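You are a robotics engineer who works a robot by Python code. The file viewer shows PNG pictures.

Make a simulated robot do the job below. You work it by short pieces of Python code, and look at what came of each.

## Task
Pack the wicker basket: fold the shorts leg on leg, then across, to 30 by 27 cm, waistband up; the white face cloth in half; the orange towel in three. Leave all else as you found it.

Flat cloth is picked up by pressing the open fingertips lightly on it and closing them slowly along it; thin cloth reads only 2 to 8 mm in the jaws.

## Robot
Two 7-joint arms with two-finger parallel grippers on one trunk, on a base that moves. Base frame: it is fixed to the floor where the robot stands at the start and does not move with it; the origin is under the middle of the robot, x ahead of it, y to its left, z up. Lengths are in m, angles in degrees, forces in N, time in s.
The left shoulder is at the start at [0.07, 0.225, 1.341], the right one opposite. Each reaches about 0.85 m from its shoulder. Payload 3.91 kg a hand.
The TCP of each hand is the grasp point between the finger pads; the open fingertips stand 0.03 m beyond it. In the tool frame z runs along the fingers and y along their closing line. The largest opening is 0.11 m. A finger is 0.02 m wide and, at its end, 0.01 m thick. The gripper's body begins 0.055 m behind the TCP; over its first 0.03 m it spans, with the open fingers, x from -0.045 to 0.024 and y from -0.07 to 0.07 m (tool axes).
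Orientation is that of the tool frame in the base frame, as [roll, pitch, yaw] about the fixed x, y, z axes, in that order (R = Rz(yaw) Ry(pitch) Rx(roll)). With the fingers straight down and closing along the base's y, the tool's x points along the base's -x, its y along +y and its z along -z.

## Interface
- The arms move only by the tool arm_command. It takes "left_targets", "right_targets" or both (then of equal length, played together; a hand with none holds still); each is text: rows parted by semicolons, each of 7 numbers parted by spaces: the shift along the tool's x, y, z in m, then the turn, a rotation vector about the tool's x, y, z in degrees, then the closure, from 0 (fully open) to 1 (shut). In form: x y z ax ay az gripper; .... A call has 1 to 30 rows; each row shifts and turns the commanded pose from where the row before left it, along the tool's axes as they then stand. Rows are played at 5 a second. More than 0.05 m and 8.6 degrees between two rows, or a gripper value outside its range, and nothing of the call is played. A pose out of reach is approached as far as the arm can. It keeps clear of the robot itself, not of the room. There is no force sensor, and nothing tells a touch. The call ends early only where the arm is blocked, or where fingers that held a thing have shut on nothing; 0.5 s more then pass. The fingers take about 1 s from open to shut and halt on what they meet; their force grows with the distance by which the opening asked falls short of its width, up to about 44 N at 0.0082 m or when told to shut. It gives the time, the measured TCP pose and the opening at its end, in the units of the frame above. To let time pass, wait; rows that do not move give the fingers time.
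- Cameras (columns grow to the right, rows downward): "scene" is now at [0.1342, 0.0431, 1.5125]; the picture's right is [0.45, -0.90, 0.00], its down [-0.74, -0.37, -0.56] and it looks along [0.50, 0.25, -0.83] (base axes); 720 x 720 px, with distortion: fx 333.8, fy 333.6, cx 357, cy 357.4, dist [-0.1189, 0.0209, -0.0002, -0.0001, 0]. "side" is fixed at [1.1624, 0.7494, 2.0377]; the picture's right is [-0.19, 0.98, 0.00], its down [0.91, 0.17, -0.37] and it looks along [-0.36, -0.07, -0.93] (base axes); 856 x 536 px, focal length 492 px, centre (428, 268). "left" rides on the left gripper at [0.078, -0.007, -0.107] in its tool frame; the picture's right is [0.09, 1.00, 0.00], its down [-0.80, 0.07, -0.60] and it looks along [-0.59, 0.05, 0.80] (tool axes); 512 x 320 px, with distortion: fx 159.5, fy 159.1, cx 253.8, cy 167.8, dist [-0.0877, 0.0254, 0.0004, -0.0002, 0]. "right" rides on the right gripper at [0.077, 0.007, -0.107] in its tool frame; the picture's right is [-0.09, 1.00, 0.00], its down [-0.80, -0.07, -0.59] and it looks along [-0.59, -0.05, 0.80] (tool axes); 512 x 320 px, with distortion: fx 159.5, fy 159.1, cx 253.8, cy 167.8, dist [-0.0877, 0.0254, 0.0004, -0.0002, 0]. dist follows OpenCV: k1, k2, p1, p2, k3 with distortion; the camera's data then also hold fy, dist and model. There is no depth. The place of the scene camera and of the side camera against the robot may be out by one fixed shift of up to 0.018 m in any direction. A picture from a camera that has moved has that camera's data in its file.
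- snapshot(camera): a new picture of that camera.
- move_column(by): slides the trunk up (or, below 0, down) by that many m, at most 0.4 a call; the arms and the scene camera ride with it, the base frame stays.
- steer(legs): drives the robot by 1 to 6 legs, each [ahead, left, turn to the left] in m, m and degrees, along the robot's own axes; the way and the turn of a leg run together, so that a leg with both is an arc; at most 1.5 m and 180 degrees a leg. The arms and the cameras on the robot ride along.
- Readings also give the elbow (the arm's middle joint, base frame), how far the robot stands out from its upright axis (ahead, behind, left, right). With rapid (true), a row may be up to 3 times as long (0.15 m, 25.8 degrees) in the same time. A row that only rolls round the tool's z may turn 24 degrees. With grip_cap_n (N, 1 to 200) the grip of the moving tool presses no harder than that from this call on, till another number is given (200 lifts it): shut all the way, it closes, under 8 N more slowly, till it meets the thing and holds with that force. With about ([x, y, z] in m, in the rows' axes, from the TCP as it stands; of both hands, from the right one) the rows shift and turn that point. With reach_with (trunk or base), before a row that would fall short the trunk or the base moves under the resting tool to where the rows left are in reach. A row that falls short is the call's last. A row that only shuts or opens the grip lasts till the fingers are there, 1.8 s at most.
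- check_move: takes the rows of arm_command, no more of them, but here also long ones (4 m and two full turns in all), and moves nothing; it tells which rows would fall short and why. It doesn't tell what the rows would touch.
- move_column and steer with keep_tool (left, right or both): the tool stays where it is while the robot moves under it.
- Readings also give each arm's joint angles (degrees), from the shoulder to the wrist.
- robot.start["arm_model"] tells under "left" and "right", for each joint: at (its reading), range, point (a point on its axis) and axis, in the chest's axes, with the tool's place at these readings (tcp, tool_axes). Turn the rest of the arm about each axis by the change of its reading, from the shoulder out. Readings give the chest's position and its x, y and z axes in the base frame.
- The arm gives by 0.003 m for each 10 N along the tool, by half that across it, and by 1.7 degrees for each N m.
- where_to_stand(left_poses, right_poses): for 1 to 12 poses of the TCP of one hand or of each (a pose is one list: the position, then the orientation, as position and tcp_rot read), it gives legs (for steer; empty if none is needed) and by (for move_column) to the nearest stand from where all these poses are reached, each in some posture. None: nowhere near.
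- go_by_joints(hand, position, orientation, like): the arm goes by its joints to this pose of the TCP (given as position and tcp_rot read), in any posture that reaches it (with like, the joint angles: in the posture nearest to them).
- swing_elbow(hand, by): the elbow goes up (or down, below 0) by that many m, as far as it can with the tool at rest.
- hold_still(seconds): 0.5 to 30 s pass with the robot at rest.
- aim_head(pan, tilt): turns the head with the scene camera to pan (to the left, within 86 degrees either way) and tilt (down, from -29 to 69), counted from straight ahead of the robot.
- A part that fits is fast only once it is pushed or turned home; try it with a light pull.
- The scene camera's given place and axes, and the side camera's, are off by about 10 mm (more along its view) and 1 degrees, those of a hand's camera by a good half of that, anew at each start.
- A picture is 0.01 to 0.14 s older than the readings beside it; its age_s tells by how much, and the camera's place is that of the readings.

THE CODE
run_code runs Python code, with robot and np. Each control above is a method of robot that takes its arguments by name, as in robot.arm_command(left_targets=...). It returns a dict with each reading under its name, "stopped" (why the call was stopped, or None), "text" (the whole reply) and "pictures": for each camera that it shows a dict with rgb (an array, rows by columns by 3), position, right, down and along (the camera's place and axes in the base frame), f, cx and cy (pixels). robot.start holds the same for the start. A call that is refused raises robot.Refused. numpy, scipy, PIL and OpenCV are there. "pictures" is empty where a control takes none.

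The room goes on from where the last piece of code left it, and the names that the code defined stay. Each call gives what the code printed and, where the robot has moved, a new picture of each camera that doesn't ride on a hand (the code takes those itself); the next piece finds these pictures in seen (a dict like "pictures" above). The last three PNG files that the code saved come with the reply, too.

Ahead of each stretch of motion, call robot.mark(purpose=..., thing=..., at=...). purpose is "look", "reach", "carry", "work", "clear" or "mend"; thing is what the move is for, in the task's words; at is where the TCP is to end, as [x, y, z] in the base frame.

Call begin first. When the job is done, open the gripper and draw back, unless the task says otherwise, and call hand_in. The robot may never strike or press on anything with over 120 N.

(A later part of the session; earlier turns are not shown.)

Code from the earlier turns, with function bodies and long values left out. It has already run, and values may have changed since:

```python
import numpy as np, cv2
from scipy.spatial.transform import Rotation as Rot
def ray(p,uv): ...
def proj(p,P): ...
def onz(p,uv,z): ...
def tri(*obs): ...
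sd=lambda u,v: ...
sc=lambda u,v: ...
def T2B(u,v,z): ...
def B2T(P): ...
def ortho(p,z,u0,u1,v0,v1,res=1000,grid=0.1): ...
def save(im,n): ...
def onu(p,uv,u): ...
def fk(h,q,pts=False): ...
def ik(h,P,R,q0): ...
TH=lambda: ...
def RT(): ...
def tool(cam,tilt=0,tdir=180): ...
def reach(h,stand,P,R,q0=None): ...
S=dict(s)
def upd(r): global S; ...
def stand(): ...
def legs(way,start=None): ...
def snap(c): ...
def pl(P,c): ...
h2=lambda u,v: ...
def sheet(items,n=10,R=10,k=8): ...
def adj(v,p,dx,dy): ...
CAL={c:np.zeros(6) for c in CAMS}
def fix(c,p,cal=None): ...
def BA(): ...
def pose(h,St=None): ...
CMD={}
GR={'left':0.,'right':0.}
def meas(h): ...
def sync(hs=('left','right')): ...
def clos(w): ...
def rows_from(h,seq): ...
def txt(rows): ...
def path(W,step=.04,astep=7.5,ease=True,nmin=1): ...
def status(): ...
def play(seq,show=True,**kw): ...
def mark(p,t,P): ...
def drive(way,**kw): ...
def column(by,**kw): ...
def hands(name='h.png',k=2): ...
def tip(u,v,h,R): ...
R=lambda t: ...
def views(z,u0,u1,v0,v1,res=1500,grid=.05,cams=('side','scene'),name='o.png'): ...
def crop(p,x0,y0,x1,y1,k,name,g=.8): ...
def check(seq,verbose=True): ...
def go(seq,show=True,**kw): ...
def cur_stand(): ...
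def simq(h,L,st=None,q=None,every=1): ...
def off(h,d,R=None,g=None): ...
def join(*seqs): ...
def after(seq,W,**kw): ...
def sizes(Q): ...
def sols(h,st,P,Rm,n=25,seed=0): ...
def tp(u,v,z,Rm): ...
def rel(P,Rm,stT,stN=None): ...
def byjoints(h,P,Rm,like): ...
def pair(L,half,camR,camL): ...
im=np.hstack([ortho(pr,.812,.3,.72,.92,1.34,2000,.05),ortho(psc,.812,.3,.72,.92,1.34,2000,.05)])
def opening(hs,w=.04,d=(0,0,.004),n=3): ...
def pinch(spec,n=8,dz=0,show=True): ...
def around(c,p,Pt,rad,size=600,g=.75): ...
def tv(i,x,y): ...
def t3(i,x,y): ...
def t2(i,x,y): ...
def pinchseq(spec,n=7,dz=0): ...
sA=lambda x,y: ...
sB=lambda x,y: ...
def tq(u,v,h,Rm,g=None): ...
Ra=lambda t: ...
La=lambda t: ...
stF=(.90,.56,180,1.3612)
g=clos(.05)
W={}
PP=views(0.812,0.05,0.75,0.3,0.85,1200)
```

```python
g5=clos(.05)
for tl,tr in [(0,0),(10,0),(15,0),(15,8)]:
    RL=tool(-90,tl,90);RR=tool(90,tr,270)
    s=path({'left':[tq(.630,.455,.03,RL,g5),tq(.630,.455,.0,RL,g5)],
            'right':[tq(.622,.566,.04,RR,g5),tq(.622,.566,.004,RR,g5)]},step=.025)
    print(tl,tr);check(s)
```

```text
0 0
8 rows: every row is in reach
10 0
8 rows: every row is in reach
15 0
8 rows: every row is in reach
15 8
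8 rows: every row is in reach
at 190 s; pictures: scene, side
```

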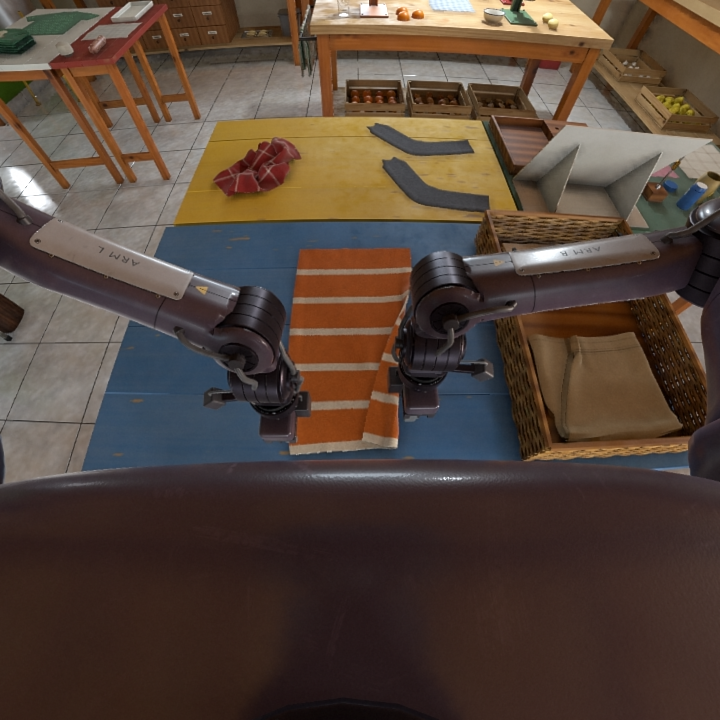

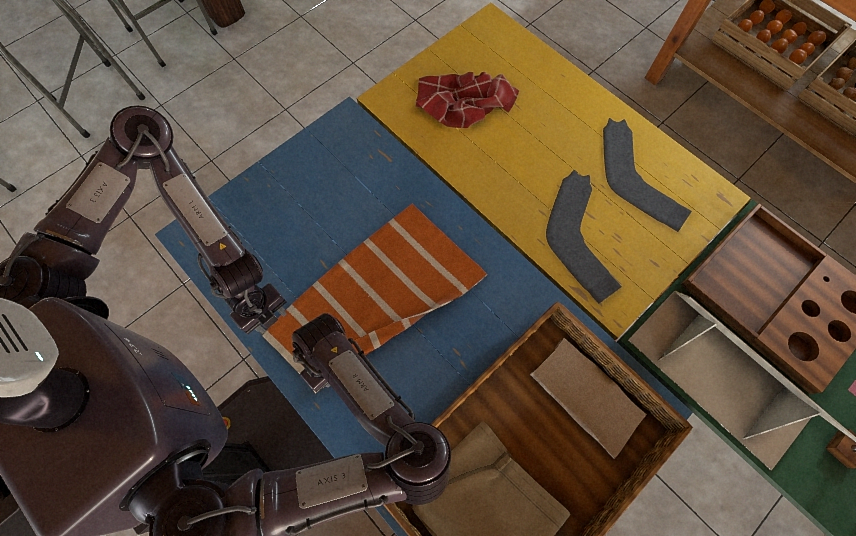

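```python
RL=tool(-90,10,90);RR=tool(90)
mark('reach','orange towel',(.631,.455,.829))
s=path({'left':[tq(.629,.456,.035,RL,g5),tq(.631,.457,.016,RL,g5)],
        'right':[tq(.615,.575,.045,RR,g5),tq(.624,.562,.018,RR,g5)]},step=.03)
go(s)
H=hands()
def fingers(h):
    P,R=meas(h);w=.05
    return [P+.021*R[:,2]+sg*w/2*R[:,1] for sg in(-1,1)]
print(fingers('left'),fingers('right'))
im=np.hstack([ortho(fix('left',H['left']),.812,.54,.70,.40,.56,3500,.02),ortho(fix('right',H['right']),.812,.54,.70,.52,.68,3500,.02)[:560]]) if 'left' in CAL else None
if im is not None: save(im,'o.png')
```

```text
["left joints allow a turn about the tool's z of: [160.0, -110.0]", "right joints allow a turn about the tool's z of: [80.0, -230.0]"]
left T [0.6313 0.4526 0.8443] err mm [ 0.3 -0.7 -1.4] ang 0.2 w 0.0504 elb [0.6  0.16 1.25] q [  81.   40. -127.  124.  -45.  -26.   73.]
right T [0.6243 0.561  0.8469] err mm [ 0.3 -1.  -1.1] ang 0.3 w 0.0508 elb [0.54 0.81 1.22] q [  76.    9. -115.  108.  -68.  -22.   98.]
stand [  0.9041   0.5609 180.35  ] chest z 1.2948 t 191.3
[array([0.6563, 0.4563, 0.8236]), array([0.6063, 0.4562, 0.8236])] [array([0.5992, 0.5609, 0.826 ]), array([0.6492, 0.5611, 0.8258])]
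Traceback (most recent call last):
  File "code77", line 11, in <module>
    im=np.hstack([ortho(fix('left',H['left']),.812,.54,.70,.40,.56,3500,.02),ortho(fix('right',H['right']),.812,.54,.70,.52,.68,3500,.02)[:560]]) if 'left' in CAL else None
       ~~~~~~~~~^^^^^^^^^^^^^^^^^^^^^^^^^^^^^^^^^^^^^^^^^^^^^^^^^^^^^^^^^^^^^^^^^^^^^^^^^^^^^^^^^^^^^^^^^^^^^^^^^^^^^^^^^^^^^^^^^^^^^^^^^^^^^^^^^
ValueError: all the input array dimensions except for the concatenation axis must match exactly, but along dimension 0, the array at index 0 has size 561 and the array at index 1 has size 560
at 191 s; pictures: scene, side, h.png
```

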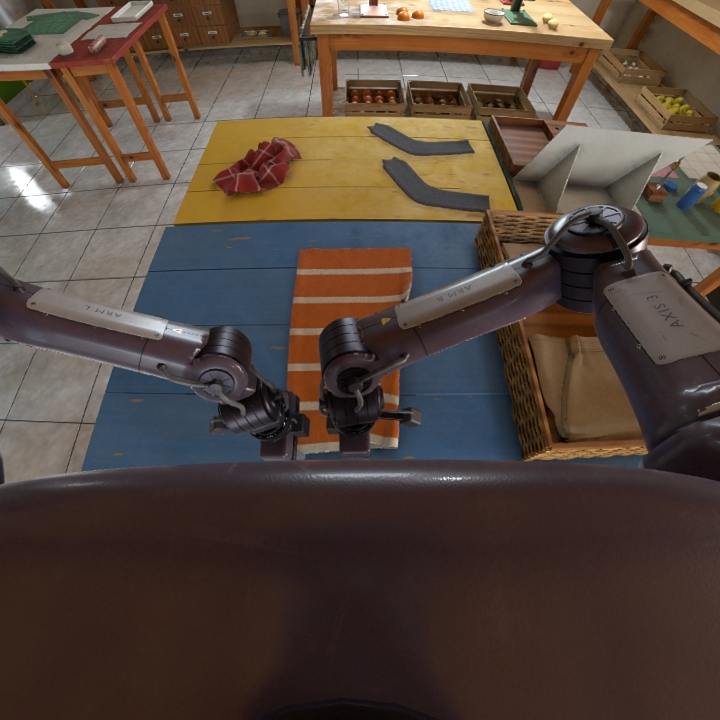

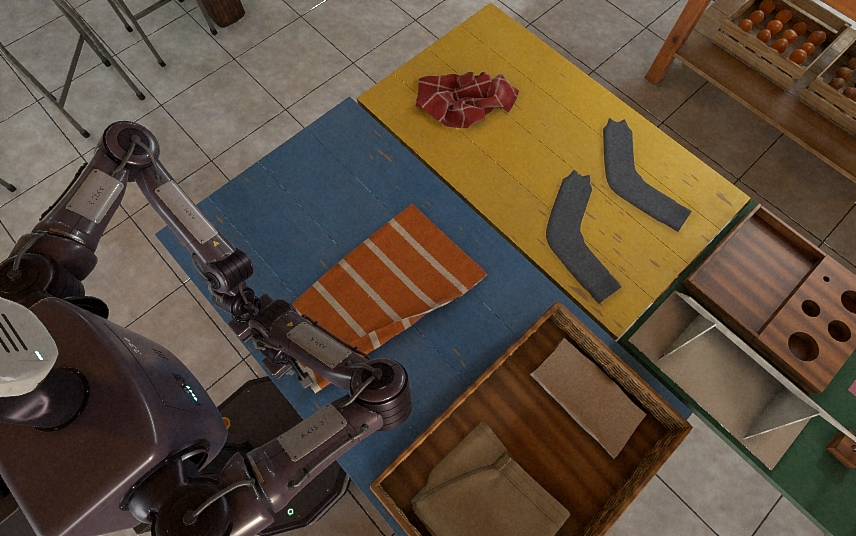

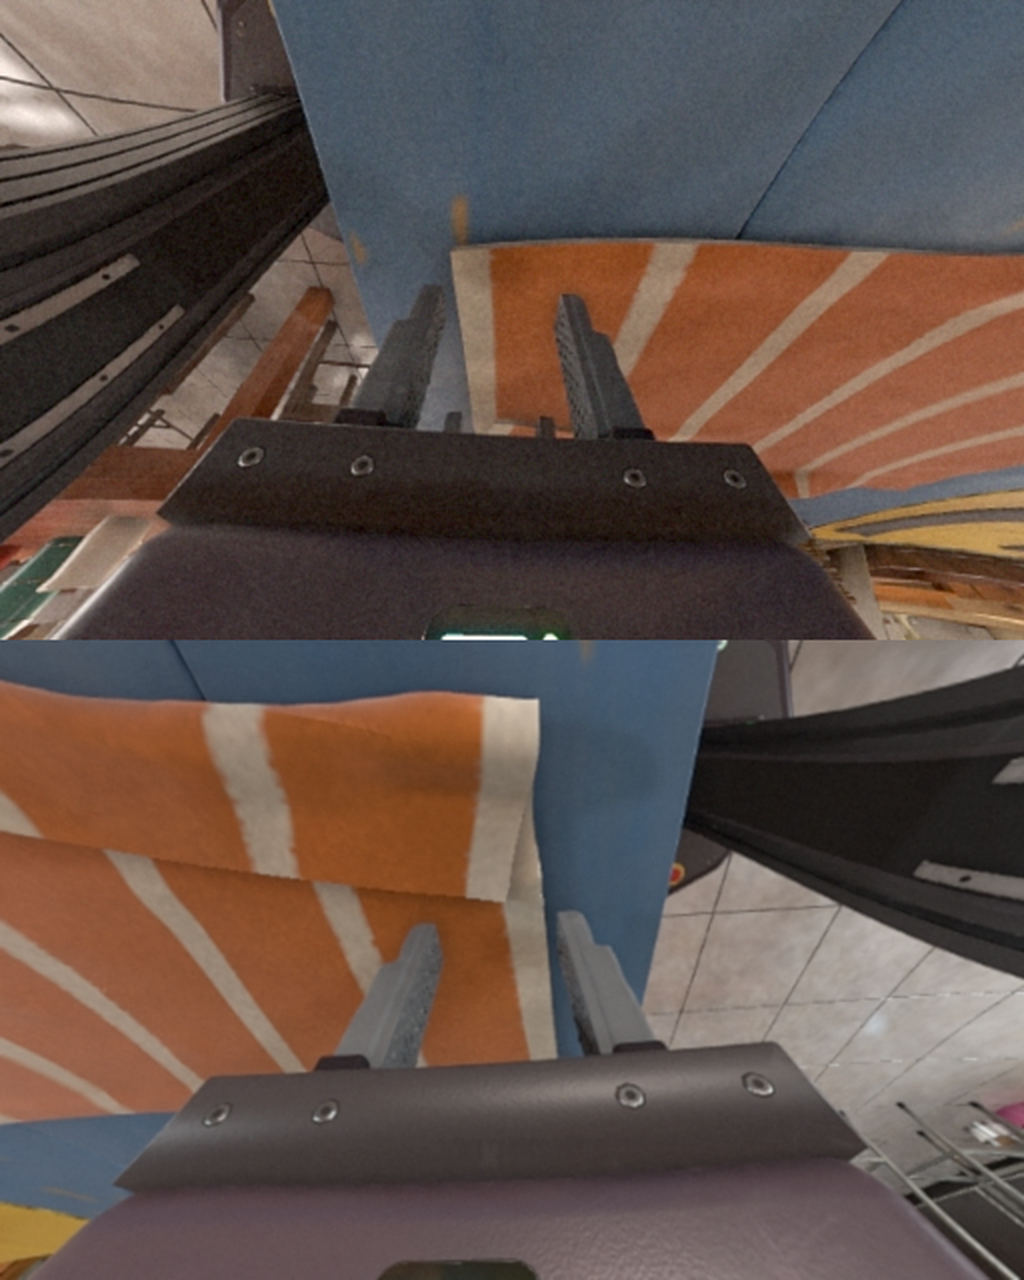

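```python
mark('reach','orange towel',(.612,.455,.829))
s=path({'left':[(np.array([.630,.454,.8300]),RL,g5)],'right':[(np.array([.625,.563,.8395]),RR,g5)]},step=.012,nmin=2)
sv=dict(CMD),dict(GR)
for h,q in s.items(): CMD[h]=q[-1][:2];GR[h]=q[-1][2]
p=pinchseq({'left':(-.019,0)},n=7)
n=len(p['left']);P0=CMD['right'][0]
p['right']=[(P0+np.array([0,.003,-.0045])*min(1,(i+1)/4),RR,g5) for i in range(n)]
CMD.update(sv[0]);GR.update(sv[1])
go(join(s,p))
H=hands()
```

```text
["left joints allow a turn about the tool's z of: [250.0, -110.0]", "right joints allow a turn about the tool's z of: [80.0, -290.0]"]
left T [0.6118 0.4565 0.8341] err mm [0.8 2.5 4.1] ang 0.3 w 0.0044 elb [0.6  0.16 1.23] q [  78.   40. -123.  119.  -46.  -24.   69.]
right T [0.6256 0.5662 0.8346] err mm [ 0.6  0.2 -0.4] ang 0.4 w 0.0508 elb [0.54 0.82 1.21] q [  75.   10. -117.  107.  -66.  -23.   96.]
stand [  0.9042   0.561  180.35  ] chest z 1.2955 t 193.8
at 194 s; pictures: scene, side, h.png
```

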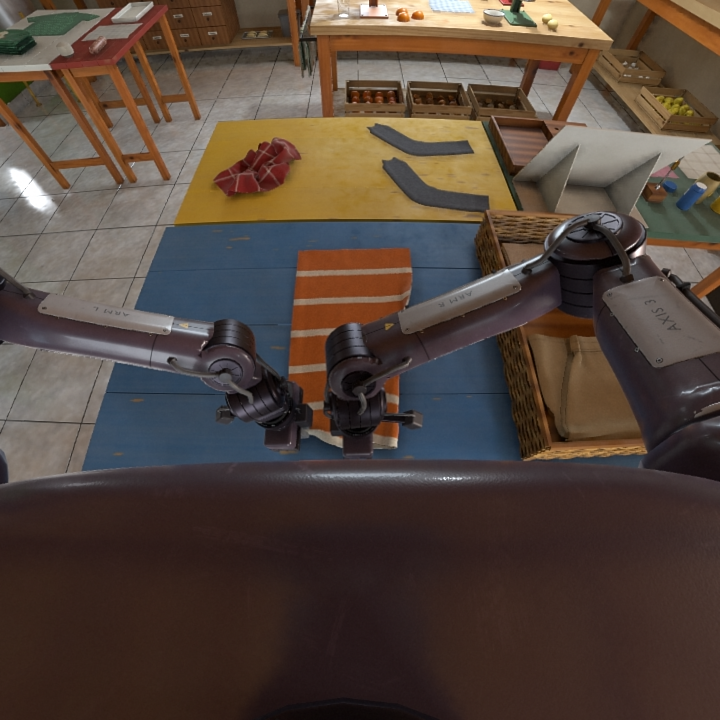

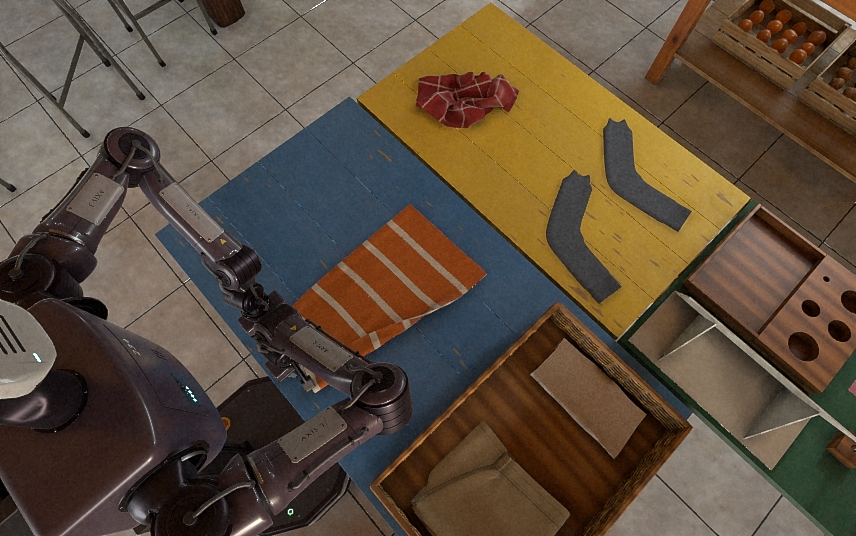

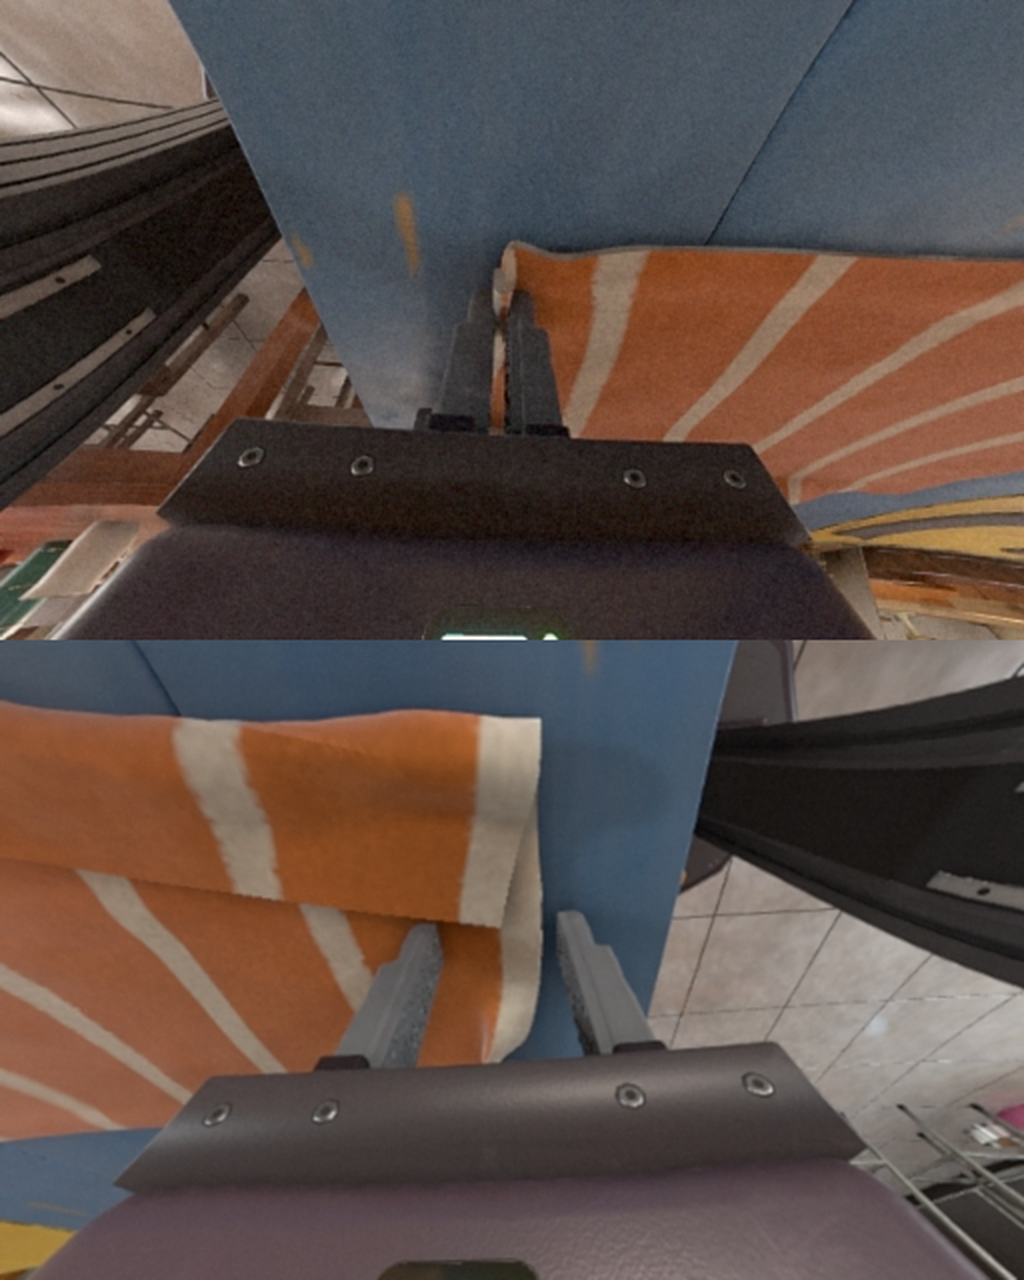

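```python
mark('work','orange towel',(.622,.70,.8345))
s=path({'left':[off('left',(0,0,.002))],'right':[(np.array([.624,.65,.8345]),RR,g5)]},step=.015)
go(s)
H=hands()
```

```text
["left joints allow a turn about the tool's z of: [250.0, -110.0]", "right joints allow a turn about the tool's z of: [90.0, -270.0]"]
left T [0.6109 0.4563 0.8344] err mm [-0.1  2.3  2.4] ang 0.2 w 0.0044 elb [0.6  0.15 1.23] q [  78.   40. -122.  120.  -47.  -24.   69.]
right T [0.6241 0.6501 0.8343] err mm [ 0.1  0.1 -0.2] ang 0.3 w 0.048 elb [0.56 0.9  1.23] q [  78.   26. -122.  117.  -60.  -26.   88.]
stand [  0.9041   0.5609 180.35  ] chest z 1.2946 t 195.9
at 196 s; pictures: scene, side, h.png
```

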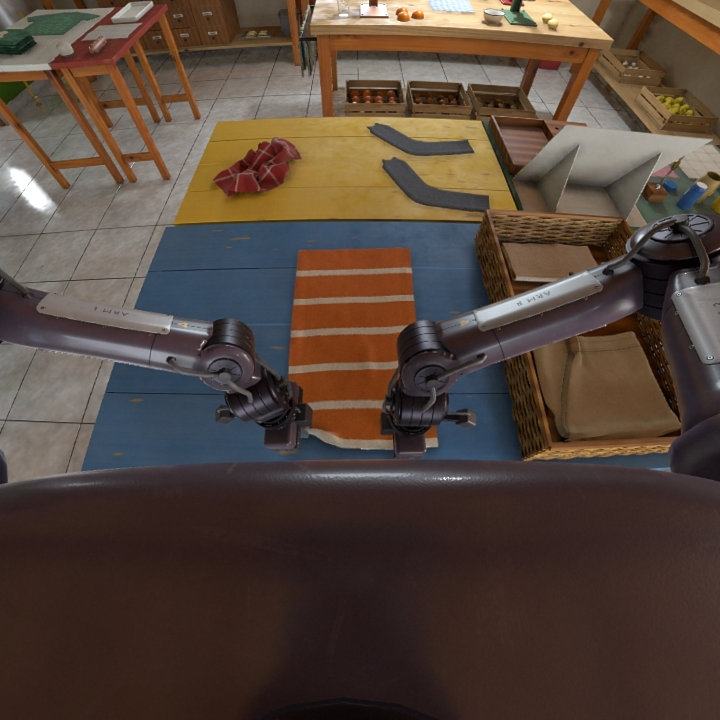

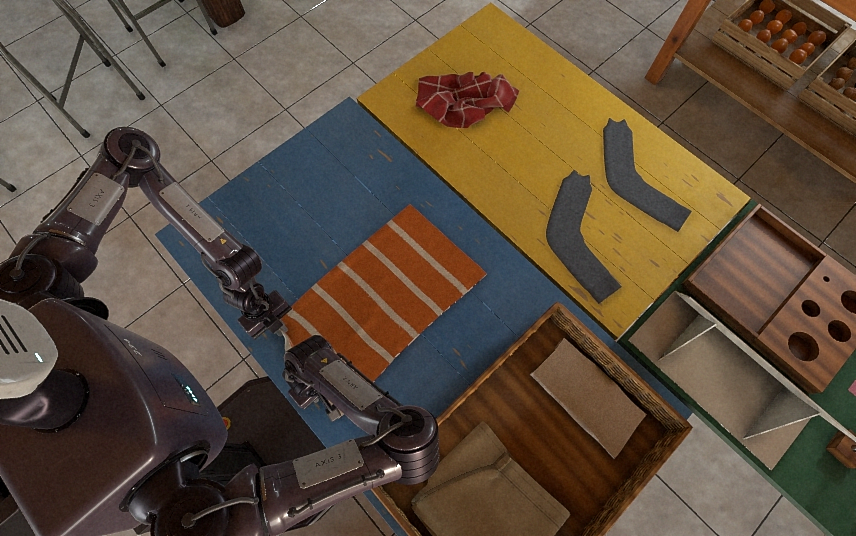

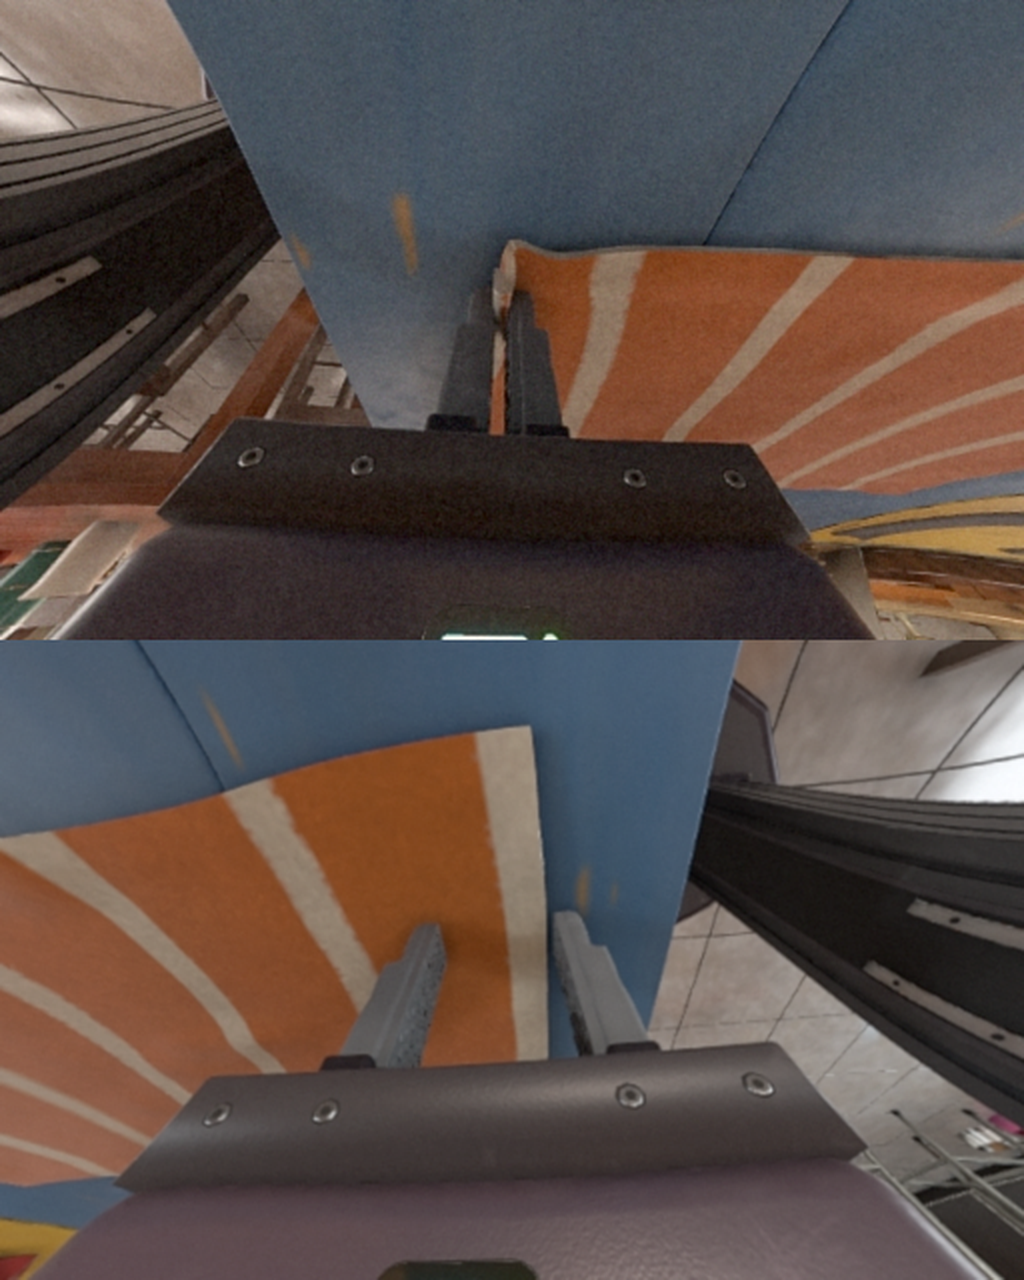

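```python
pr=fix('right',H['right']) if 'right' in CAL else H['right']
for px in [(531,727),(546,900),(547,1050),(275,778),(228,792),(50,832)]:
    X=onz(pr,(px[0]/2,(px[1]-640)/2),.813);print(px,np.round(B2T(X),4))
pl=fix('left',H['left']) if 'left' in CAL else H['left']
for px in [(515,242),(598,252),(645,250),(812,256),(853,258)]:
    X=onz(pl,(px[0]/2,px[1]/2),.813);print('L',px,np.round(B2T(X),4))
PP=views(0.812,0.05,0.75,0.3,0.85,1200)
```

```text
(531, 727) [0.644  0.7237 0.813 ]
(546, 900) [0.6471 0.6637 0.813 ]
(547, 1050) [0.646  0.5676 0.813 ]
(275, 778) [0.5551 0.7192 0.813 ]
(228, 792) [0.5358 0.7172 0.813 ]
(50, 832) [0.4613 0.7103 0.813 ]
L (515, 242) [0.6077 0.4247 0.813 ]
L (598, 252) [0.5743 0.4261 0.813 ]
L (645, 250) [0.5557 0.4232 0.813 ]
L (812, 256) [0.4838 0.4179 0.813 ]
L (853, 258) [0.4654 0.4169 0.813 ]
at 196 s; pictures: o.png
```

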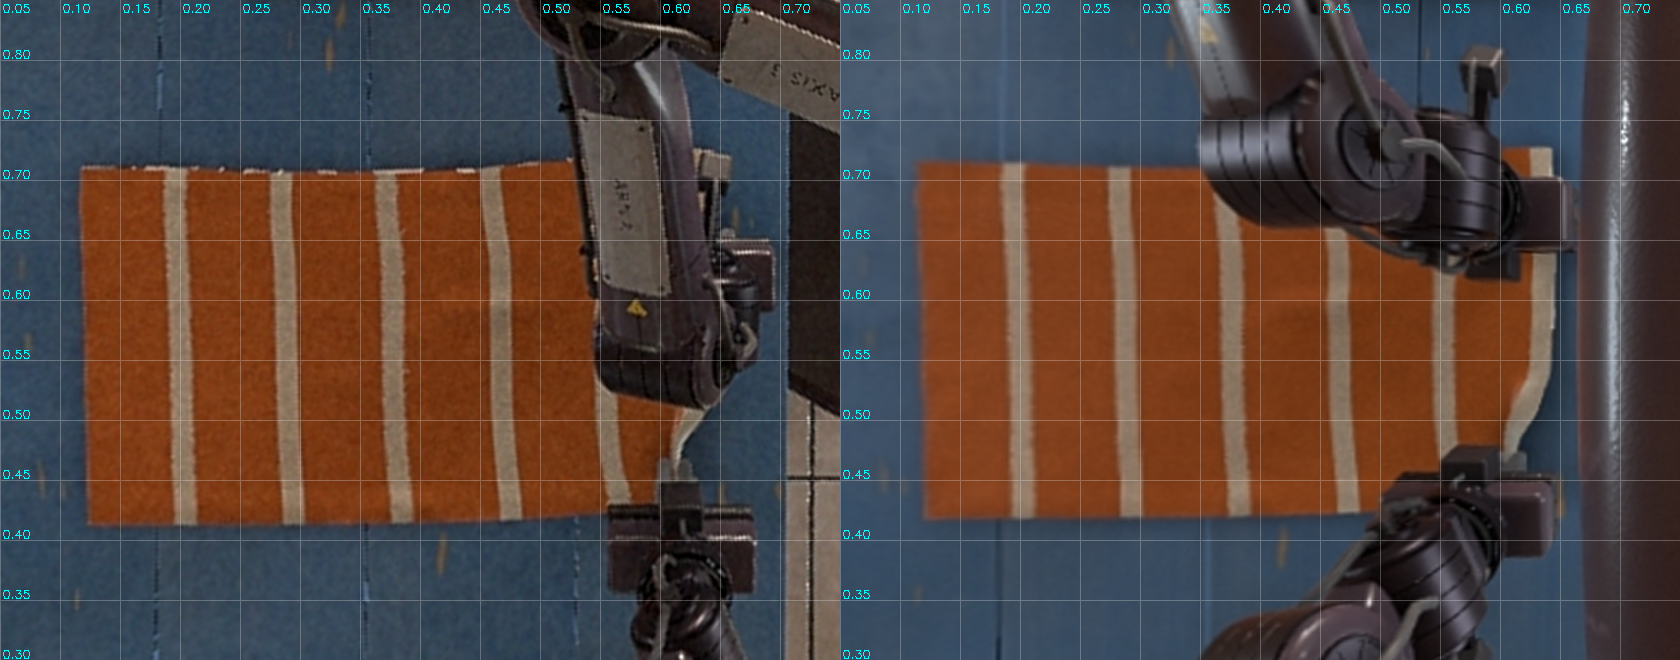

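```python
mark('reach','orange towel',(.605,.696,.829))
s=path({'right':[(np.array([.624,.675,.8375]),RR,g5),(np.array([.6235,.695,.835]),RR,g5),(np.array([.6235,.696,.8295]),RR,g5)]},step=.016)
sv=dict(CMD),dict(GR)
for h,q in s.items(): CMD[h]=q[-1][:2];GR[h]=q[-1][2]
p=pinchseq({'right':(-.019,0)},n=7,dz=-.0005)
CMD.update(sv[0]);GR.update(sv[1])
go(join(s,p))
H=hands()
```

```text
["right joints allow a turn about the tool's z of: [100.0, -260.0]"]
left T [0.6108 0.4561 0.8343] err mm [-0.2  2.1  2.3] ang 0.2 w 0.0044 elb [0.6  0.16 1.23] q [  78.   40. -122.  119.  -47.  -24.   69.]
right T [0.6064 0.6953 0.8333] err mm [ 1.9 -0.7  4.3] ang 0.2 w 0.0056 elb [0.58 0.94 1.24] q [  81.   35. -125.  118.  -56.  -24.   78.]
stand [  0.9041   0.5608 180.35  ] chest z 1.2948 t 199.0
at 199 s; pictures: scene, side, h.png
```

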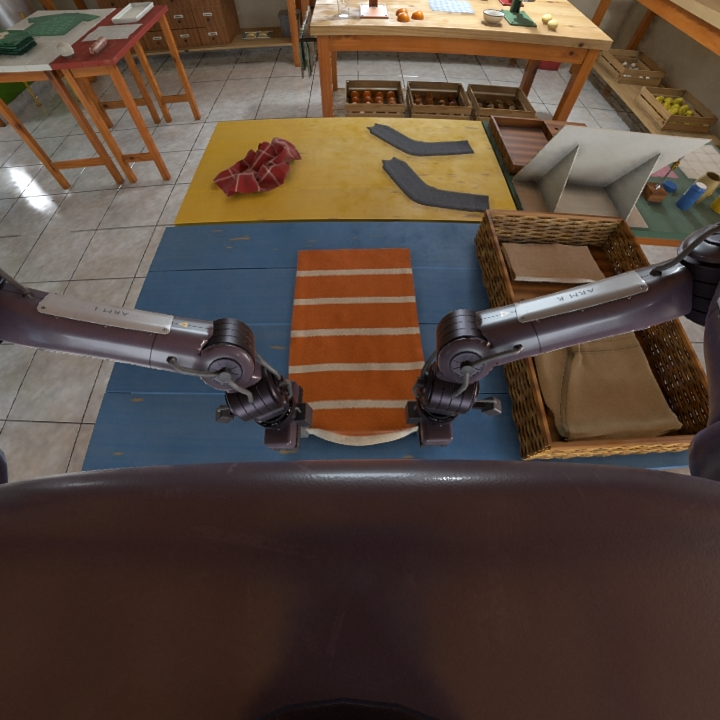

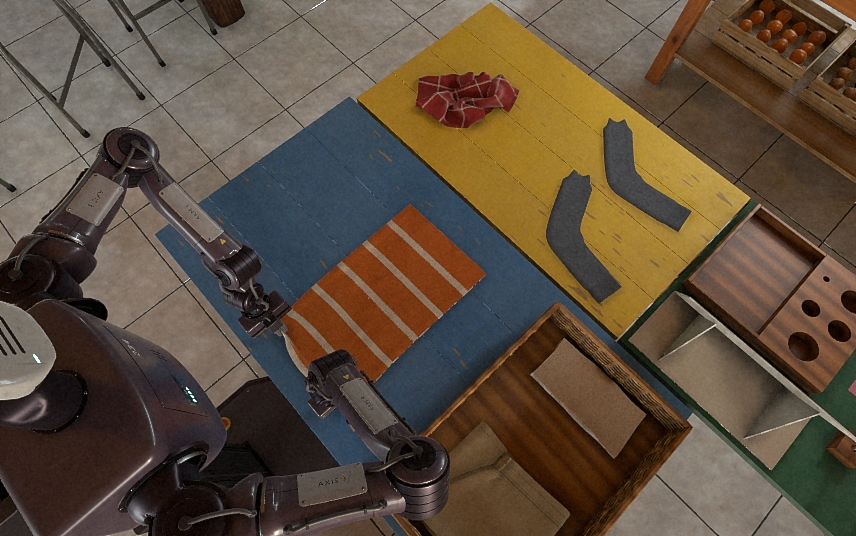

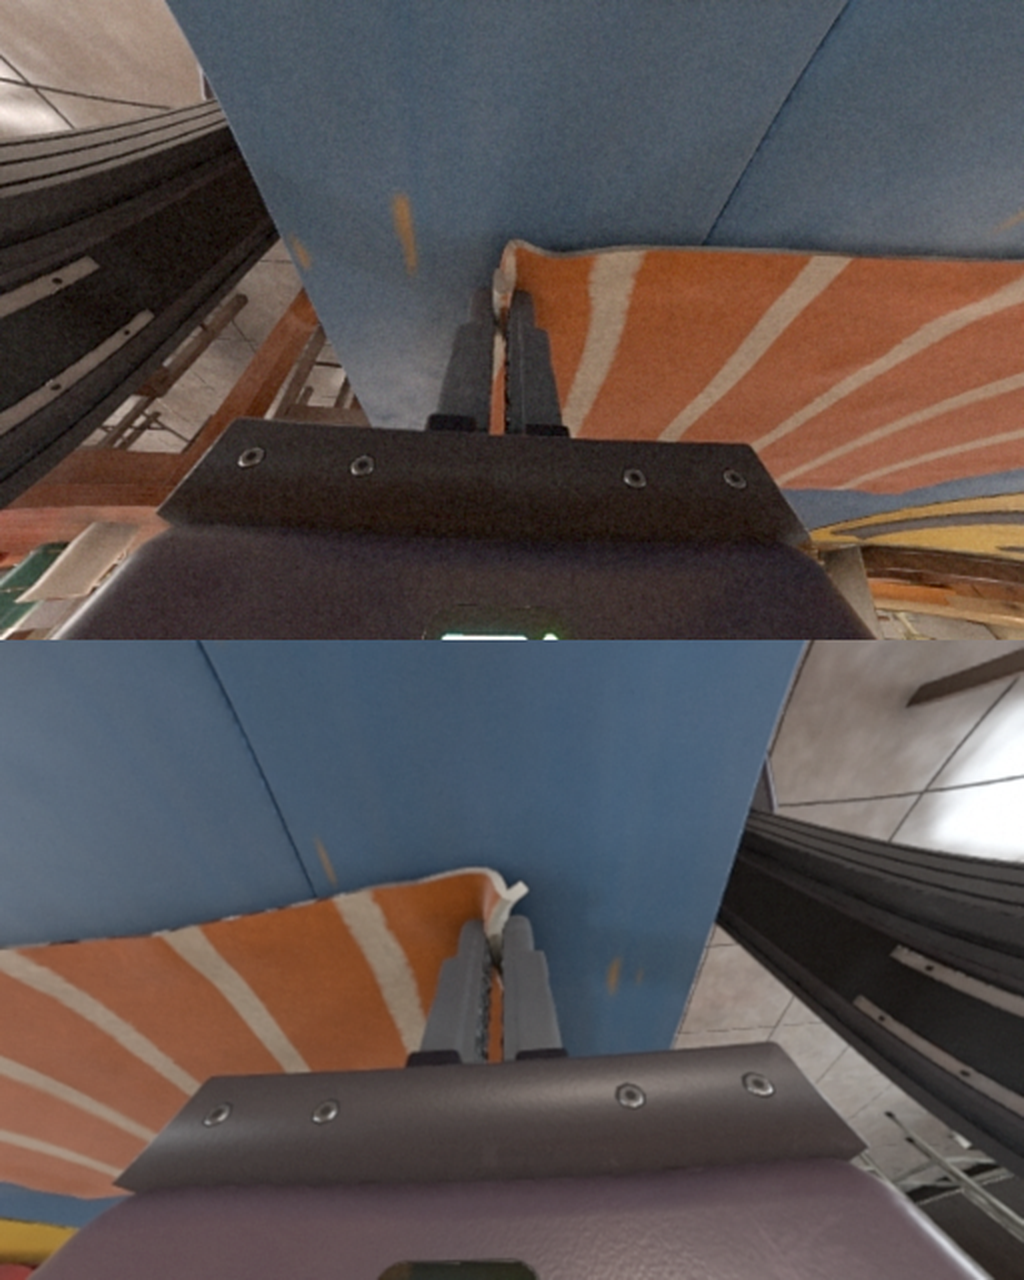

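```python
arc=[(.600,.022,0,.05),(.572,.055,0,.2),(.52,.09,3,.4),(.46,.10,8,.6),(.405,.078,14,.8),(.368,.045,18,.95),(.353,.026,20,1)]
W={'left':[],'right':[]}
for u,h,t,f in arc:
    Rl=Rot.from_matrix(tool(-90,t,0)).as_matrix()
    # take the sideways lean of the left hand out on the way
    Rl=Rot.from_rotvec(np.array([1,0,0])*np.radians(10*(1-f))).as_matrix()@Rl
    W['left'].append(tq(u+.003,.459-.013*f,h,Rl,1))
    W['right'].append(tq(u-.003,.696-.012*f,h,tool(90,t,0),1))
print(np.round(W['left'][0][1],2),np.round(RL,2))
s=path(W,step=.022)
check(s)
```

```text
[[ 0.   -1.    0.  ]
 [-0.99  0.    0.17]
 [-0.17  0.   -0.99]] [[ 0.   -1.    0.  ]
 [-0.98 -0.    0.17]
 [-0.17 -0.   -0.98]]
17 rows: left hand would fall short: row 17 (row 17: joint 3 at its end (1 is at the shoulder); short by 0.006 m and 0.0 degrees; another posture of the arm reaches the last pose; with reach_with the robot looks for a place from which the rows are in reach)
right hand would fall short: row 17 (row 17: joint 3 at its end (1 is at the shoulder); short by 0.007 m and 1.0 degrees; another posture of the arm reaches the last pose; with reach_with the robot looks for a place from which the rows are in reach)
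at 199 s; pictures: scene, side
```

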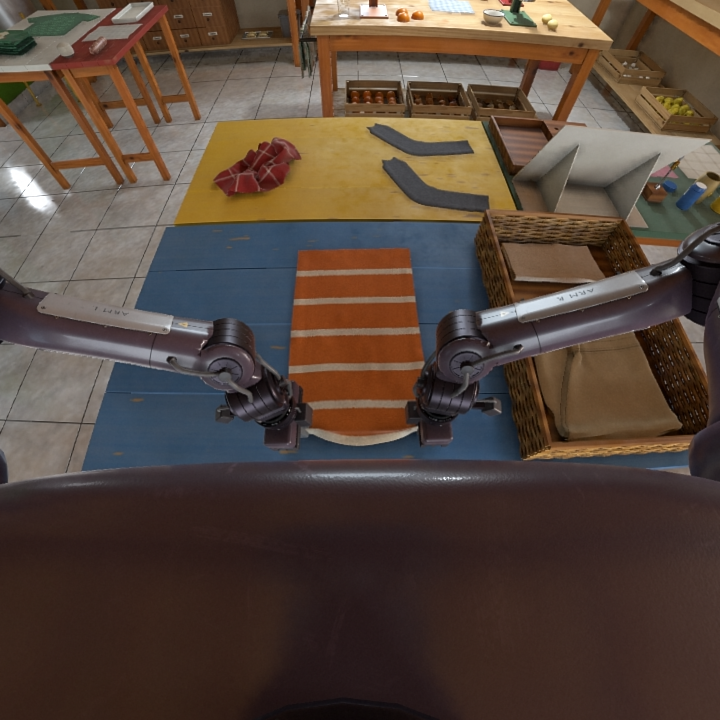

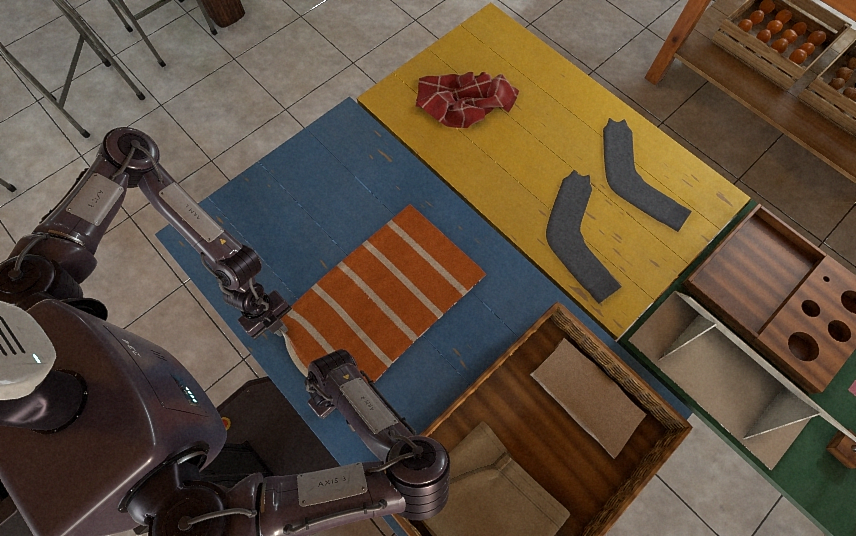

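```python
print(S['text'])
for st in [(.79,.561,180.35,1.295),(.77,.561,180.35,1.295),(.81,.561,180.35,1.295)]:
    print(st)
    simq('right',[tq(.436,.69,.075,tool(90,8,0)),tq(.35,.684,.02,tool(90,20,0)),tq(.25,.684,.06,tool(90,8,0)),tq(.14,.684,0,tool(90,0,0)),tq(.3,.684,.1,tool(90,10,180)),tq(.43,.684,.02,tool(90,22,180))],st)
```

```text
t: 199.0
left_position: [0.9261, 0.3278, 0.8343]
left_tcp_rot: [179.8, 10.1, -125.8]
left_grip_width: 0.0044
left_joint angles: [77.7, 40.0, -122.5, 119.3, -46.7, -24.1, 68.9]
left_elbow: [0.744, 0.088, 1.233]
right_position: [1.062, 0.5248, 0.8333]
right_tcp_rot: [-180.0, 0.2, 54.4]
right_grip_width: 0.0056
right_joint angles: [80.9, 35.4, -124.8, 118.1, -56.3, -24.5, 77.9]
right_elbow: [1.187, 0.742, 1.244]
right joints allow a turn about the tool's z of: [100.0, -260.0]
trunk travel left (down, up): [-0.79, 0.15]
robot x, y, heading: [1.2255, 0.242, 144.7]
stands out: [0.39, 0.26, 0.48, 0.46]
chest position: [1.2231, 0.2447, 1.2948]
chest axes: [[-0.8165, 0.5774, -0.0016], [-0.5774, -0.8165, 0.0001], [-0.0012, 0.001, 1.0]]
head pan, tilt: [-0.1, 61.9]
(0.79, 0.561, 180.35, 1.295)
   [0.433 0.69  0.905] [  91.   34. -117.  111.  -67.   -1.   75.] e 0.000 0.0 elb [0.46 0.94 1.29]
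   [0.343 0.684 0.849] [  84.   16. -122.   70.  -68.   22.   56.] e 0.000 0.0 elb [0.43 0.85 1.26]
   [0.247 0.684 0.89 ] [  89.   12. -123.   61.  -65.   21.   52.] e 0.000 0.0 elb [0.42 0.83 1.28]
   [0.14  0.684 0.83 ] [  73.   -9. -144.   14.  -50.   40.   48.] e 0.008 2.7 elb [0.44 0.73 1.2 ]
   [0.304 0.684 0.93 ] [ 106.   23. -133.  101.  -50.   -1.   76.] e 0.000 0.0 elb [0.45 0.89 1.36]
   [0.438 0.684 0.848] [  93.   21. -140.  120.  -44.  -41.   90.] e 0.000 0.0 elb [0.44 0.88 1.3 ]
(0.77, 0.561, 180.35, 1.295)
   [0.433 0.69  0.905] [  90.   35. -117.  115.  -67.   -3.   78.] e 0.000 0.0 elb [0.45 0.94 1.29]
   [0.343 0.684 0.849] [  84.   19. -121.   76.  -67.   19.   58.] e 0.000 0.0 elb [0.41 0.87 1.26]
   [0.247 0.684 0.89 ] [  90.   15. -121.   68.  -65.   18.   55.] e 0.000 0.0 elb [0.41 0.85 1.28]
   [0.14  0.684 0.83 ] [  74.   -9. -144.   15.  -52.   40.   47.] e 0.000 0.1 elb [0.42 0.73 1.2 ]
   [0.304 0.684 0.93 ] [ 106.   25. -132.  106.  -50.   -4.   78.] e 0.000 0.0 elb [0.43 0.9  1.36]
   [0.438 0.684 0.848] [  92.   21. -140.  122.  -46.  -44.   92.] e 0.000 0.0 elb [0.42 0.88 1.29]
(0.81, 0.561, 180.35, 1.295)
   [0.433 0.69  0.905] [  91.   33. -116.  107.  -67.    1.   73.] e 0.000 0.0 elb [0.48 0.93 1.29]
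   [0.343 0.684 0.849] [  84.   13. -124.   64.  -68.   26.   53.] e 0.000 0.0 elb [0.45 0.84 1.25]
   [0.247 0.684 0.89 ] [  89.    8. -126.   53.  -65.   26.   49.] e 0.000 0.0 elb [0.44 0.81 1.28]
   [0.14  0.684 0.83 ] [  73.   -8. -144.   13.  -47.   39.   49.] e 0.016 5.2 elb [0.46 0.73 1.2 ]
   [0.304 0.684 0.93 ] [ 106.   22. -133.   97.  -49.    1.   74.] e 0.000 0.0 elb [0.46 0.88 1.36]
   [0.438 0.684 0.848] [  94.   21. -141.  118.  -42.  -38.   87.] e 0.000 0.0 elb [0.46 0.88 1.3 ]
at 199 s; pictures: none, as the robot has not moved
```

```python
pl=fix('left',H['left']) if 'left' in CAL else H['left'];pr=fix('right',H['right']) if 'right' in CAL else H['right']
def az(p,px):
    o,v=ray(p,px);o2=B2T(o);v2=B2T(o+v)-o2;return np.round(o2,3),round(float(np.degrees(np.arctan2(v2[1],v2[0]))),1),round(float(np.degrees(np.arcsin(v2[2]/np.linalg.norm(v2)))),1)
for px in [(275,240),(150,365),(20,495),(210,103),(100,125),(5,152)]: print('L',px,az(pl,(px[0]/2,px[1]/2)))
for px in [(725,915),(850,1020),(1010,1150),(755,812),(880,838),(1015,858)]: print('R',px,az(pr,(px[0]/2,(px[1]-640)/2)))
```

```text
L (275, 240) (array([0.614, 0.36 , 0.923]), 38.3, -44.0)
L (150, 365) (array([0.614, 0.36 , 0.923]), 37.9, -22.2)
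L (20, 495) (array([0.614, 0.36 , 0.923]), 38.7, -8.2)
L (210, 103) (array([0.614, 0.36 , 0.923]), 15.3, -50.2)
L (100, 125) (array([0.614, 0.36 , 0.923]), 14.9, -40.2)
L (5, 152) (array([0.614, 0.36 , 0.923]), 15.8, -33.3)
R (725, 915) (array([0.617, 0.765, 0.936]), -37.0, -47.1)
R (850, 1020) (array([0.617, 0.765, 0.936]), -37.0, -26.9)
R (1010, 1150) (array([0.617, 0.765, 0.936]), -37.9, -12.7)
R (755, 812) (array([0.617, 0.765, 0.936]), -16.5, -52.7)
R (880, 838) (array([0.617, 0.765, 0.936]), -15.4, -39.5)
R (1015, 858) (array([0.617, 0.765, 0.936]), -15.2, -30.9)
at 199 s; pictures: none, as the robot has not moved
```

```python
def arcW(arc):
    W={'left':[],'right':[]}
    for u,h,t,f in arc:
        Rl=Rot.from_rotvec(np.array([1,0,0])*np.radians(10*(1-min(1,f*2.5)))).as_matrix()@tool(-90,t,0)
        W['left'].append(tq(u+.003,.459-.013*f,h,Rl,1))
        W['right'].append(tq(u-.003,.696-.012*f,h,tool(90,t,0),1))
    return W
mark('work','orange towel',(.345,.565,.85))
go(path(arcW([(.602,.02,0,.05),(.580,.055,0,.2),(.548,.085,3,.4)]),step=.025),show=False)
drive([(.775,.561,180.35)])
status()
H=hands()
```

```text
["left joints allow a turn about the tool's z of: [260.0, -90.0]", "right joints allow a turn about the tool's z of: [100.0, -260.0]"]
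drive [  0.7744   0.5593 180.45  ] []
left T [0.4204 0.4542 0.9123] err mm [0. 0. 0.] ang 0.0 w 0.0044 elb [0.44 0.19 1.29] q [  90.   32. -114.  116.  -68.   -8.   81.]
right T [0.4136 0.6913 0.9145] err mm [0. 0. 0.] ang 0.0 w 0.0044 elb [0.45 0.95 1.3 ] q [  92.   37. -117.  117.  -67.   -7.   78.]
stand [  0.7744   0.5593 180.45  ] chest z 1.2956 t 203.3
at 203 s; pictures: scene, side, h.png
```

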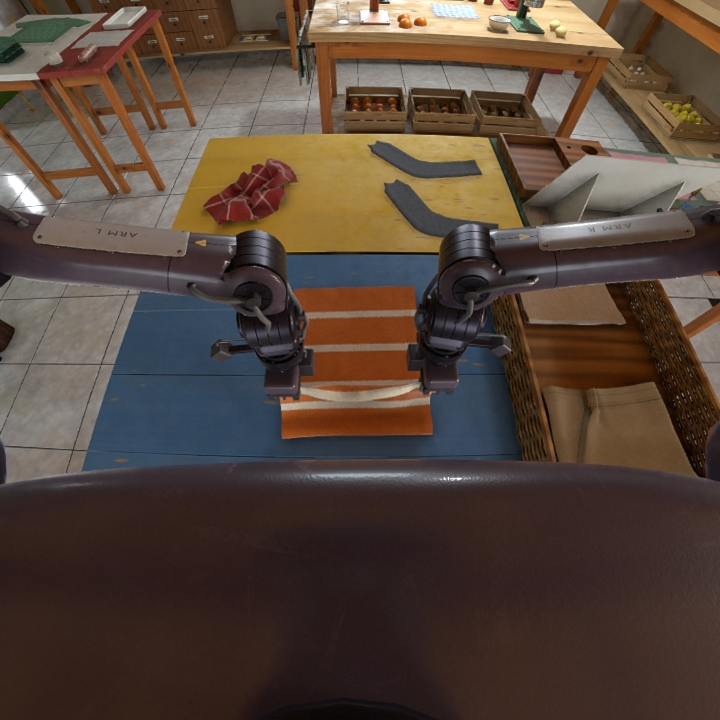

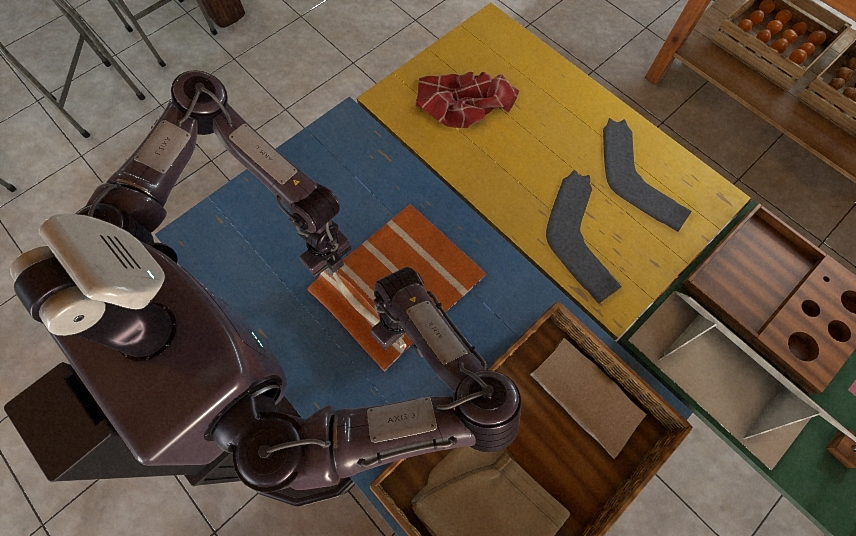

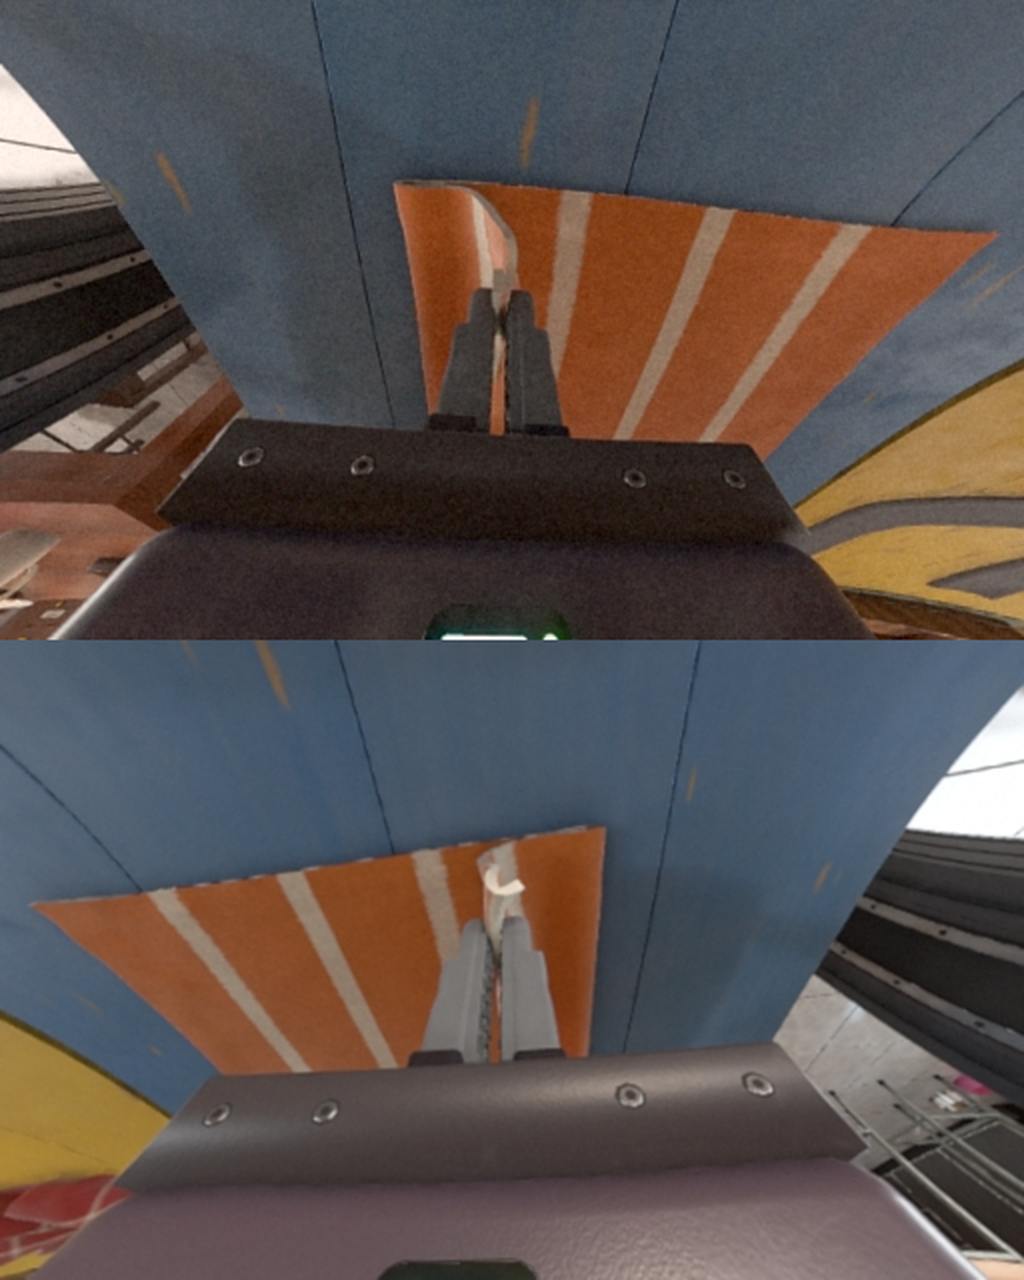

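```python
PP=views(0.812,0.05,0.6,0.35,0.8,1500)
for T in (30,38,45):
    s=path(arcW([(.395,.075,T*.5,.8),(.368,.052,T*.85,.95),(.352,.032,T,1)]),step=.02)
    print(T);check(s)
```

```text
30
6 rows: every row is in reach
38
7 rows: every row is in reach
45
8 rows: left hand would fall short: row 8 (row 8: joint 3, 5 at its end (1 is at the shoulder); short by 0.009 m and 2.0 degrees; the last pose is in reach with the trunk moved by -0.1 m; with reach_with the robot looks for a place from which the rows are in reach)
right hand would fall short: row 8 (row 8: joint 3, 5 at its end (1 is at the shoulder); short by 0.008 m and 2.0 degrees; the last pose is in reach with the trunk moved by 0.05 m; with reach_with the robot looks for a place from which the rows are in reach)
at 203 s; pictures: scene, side, o.png
```

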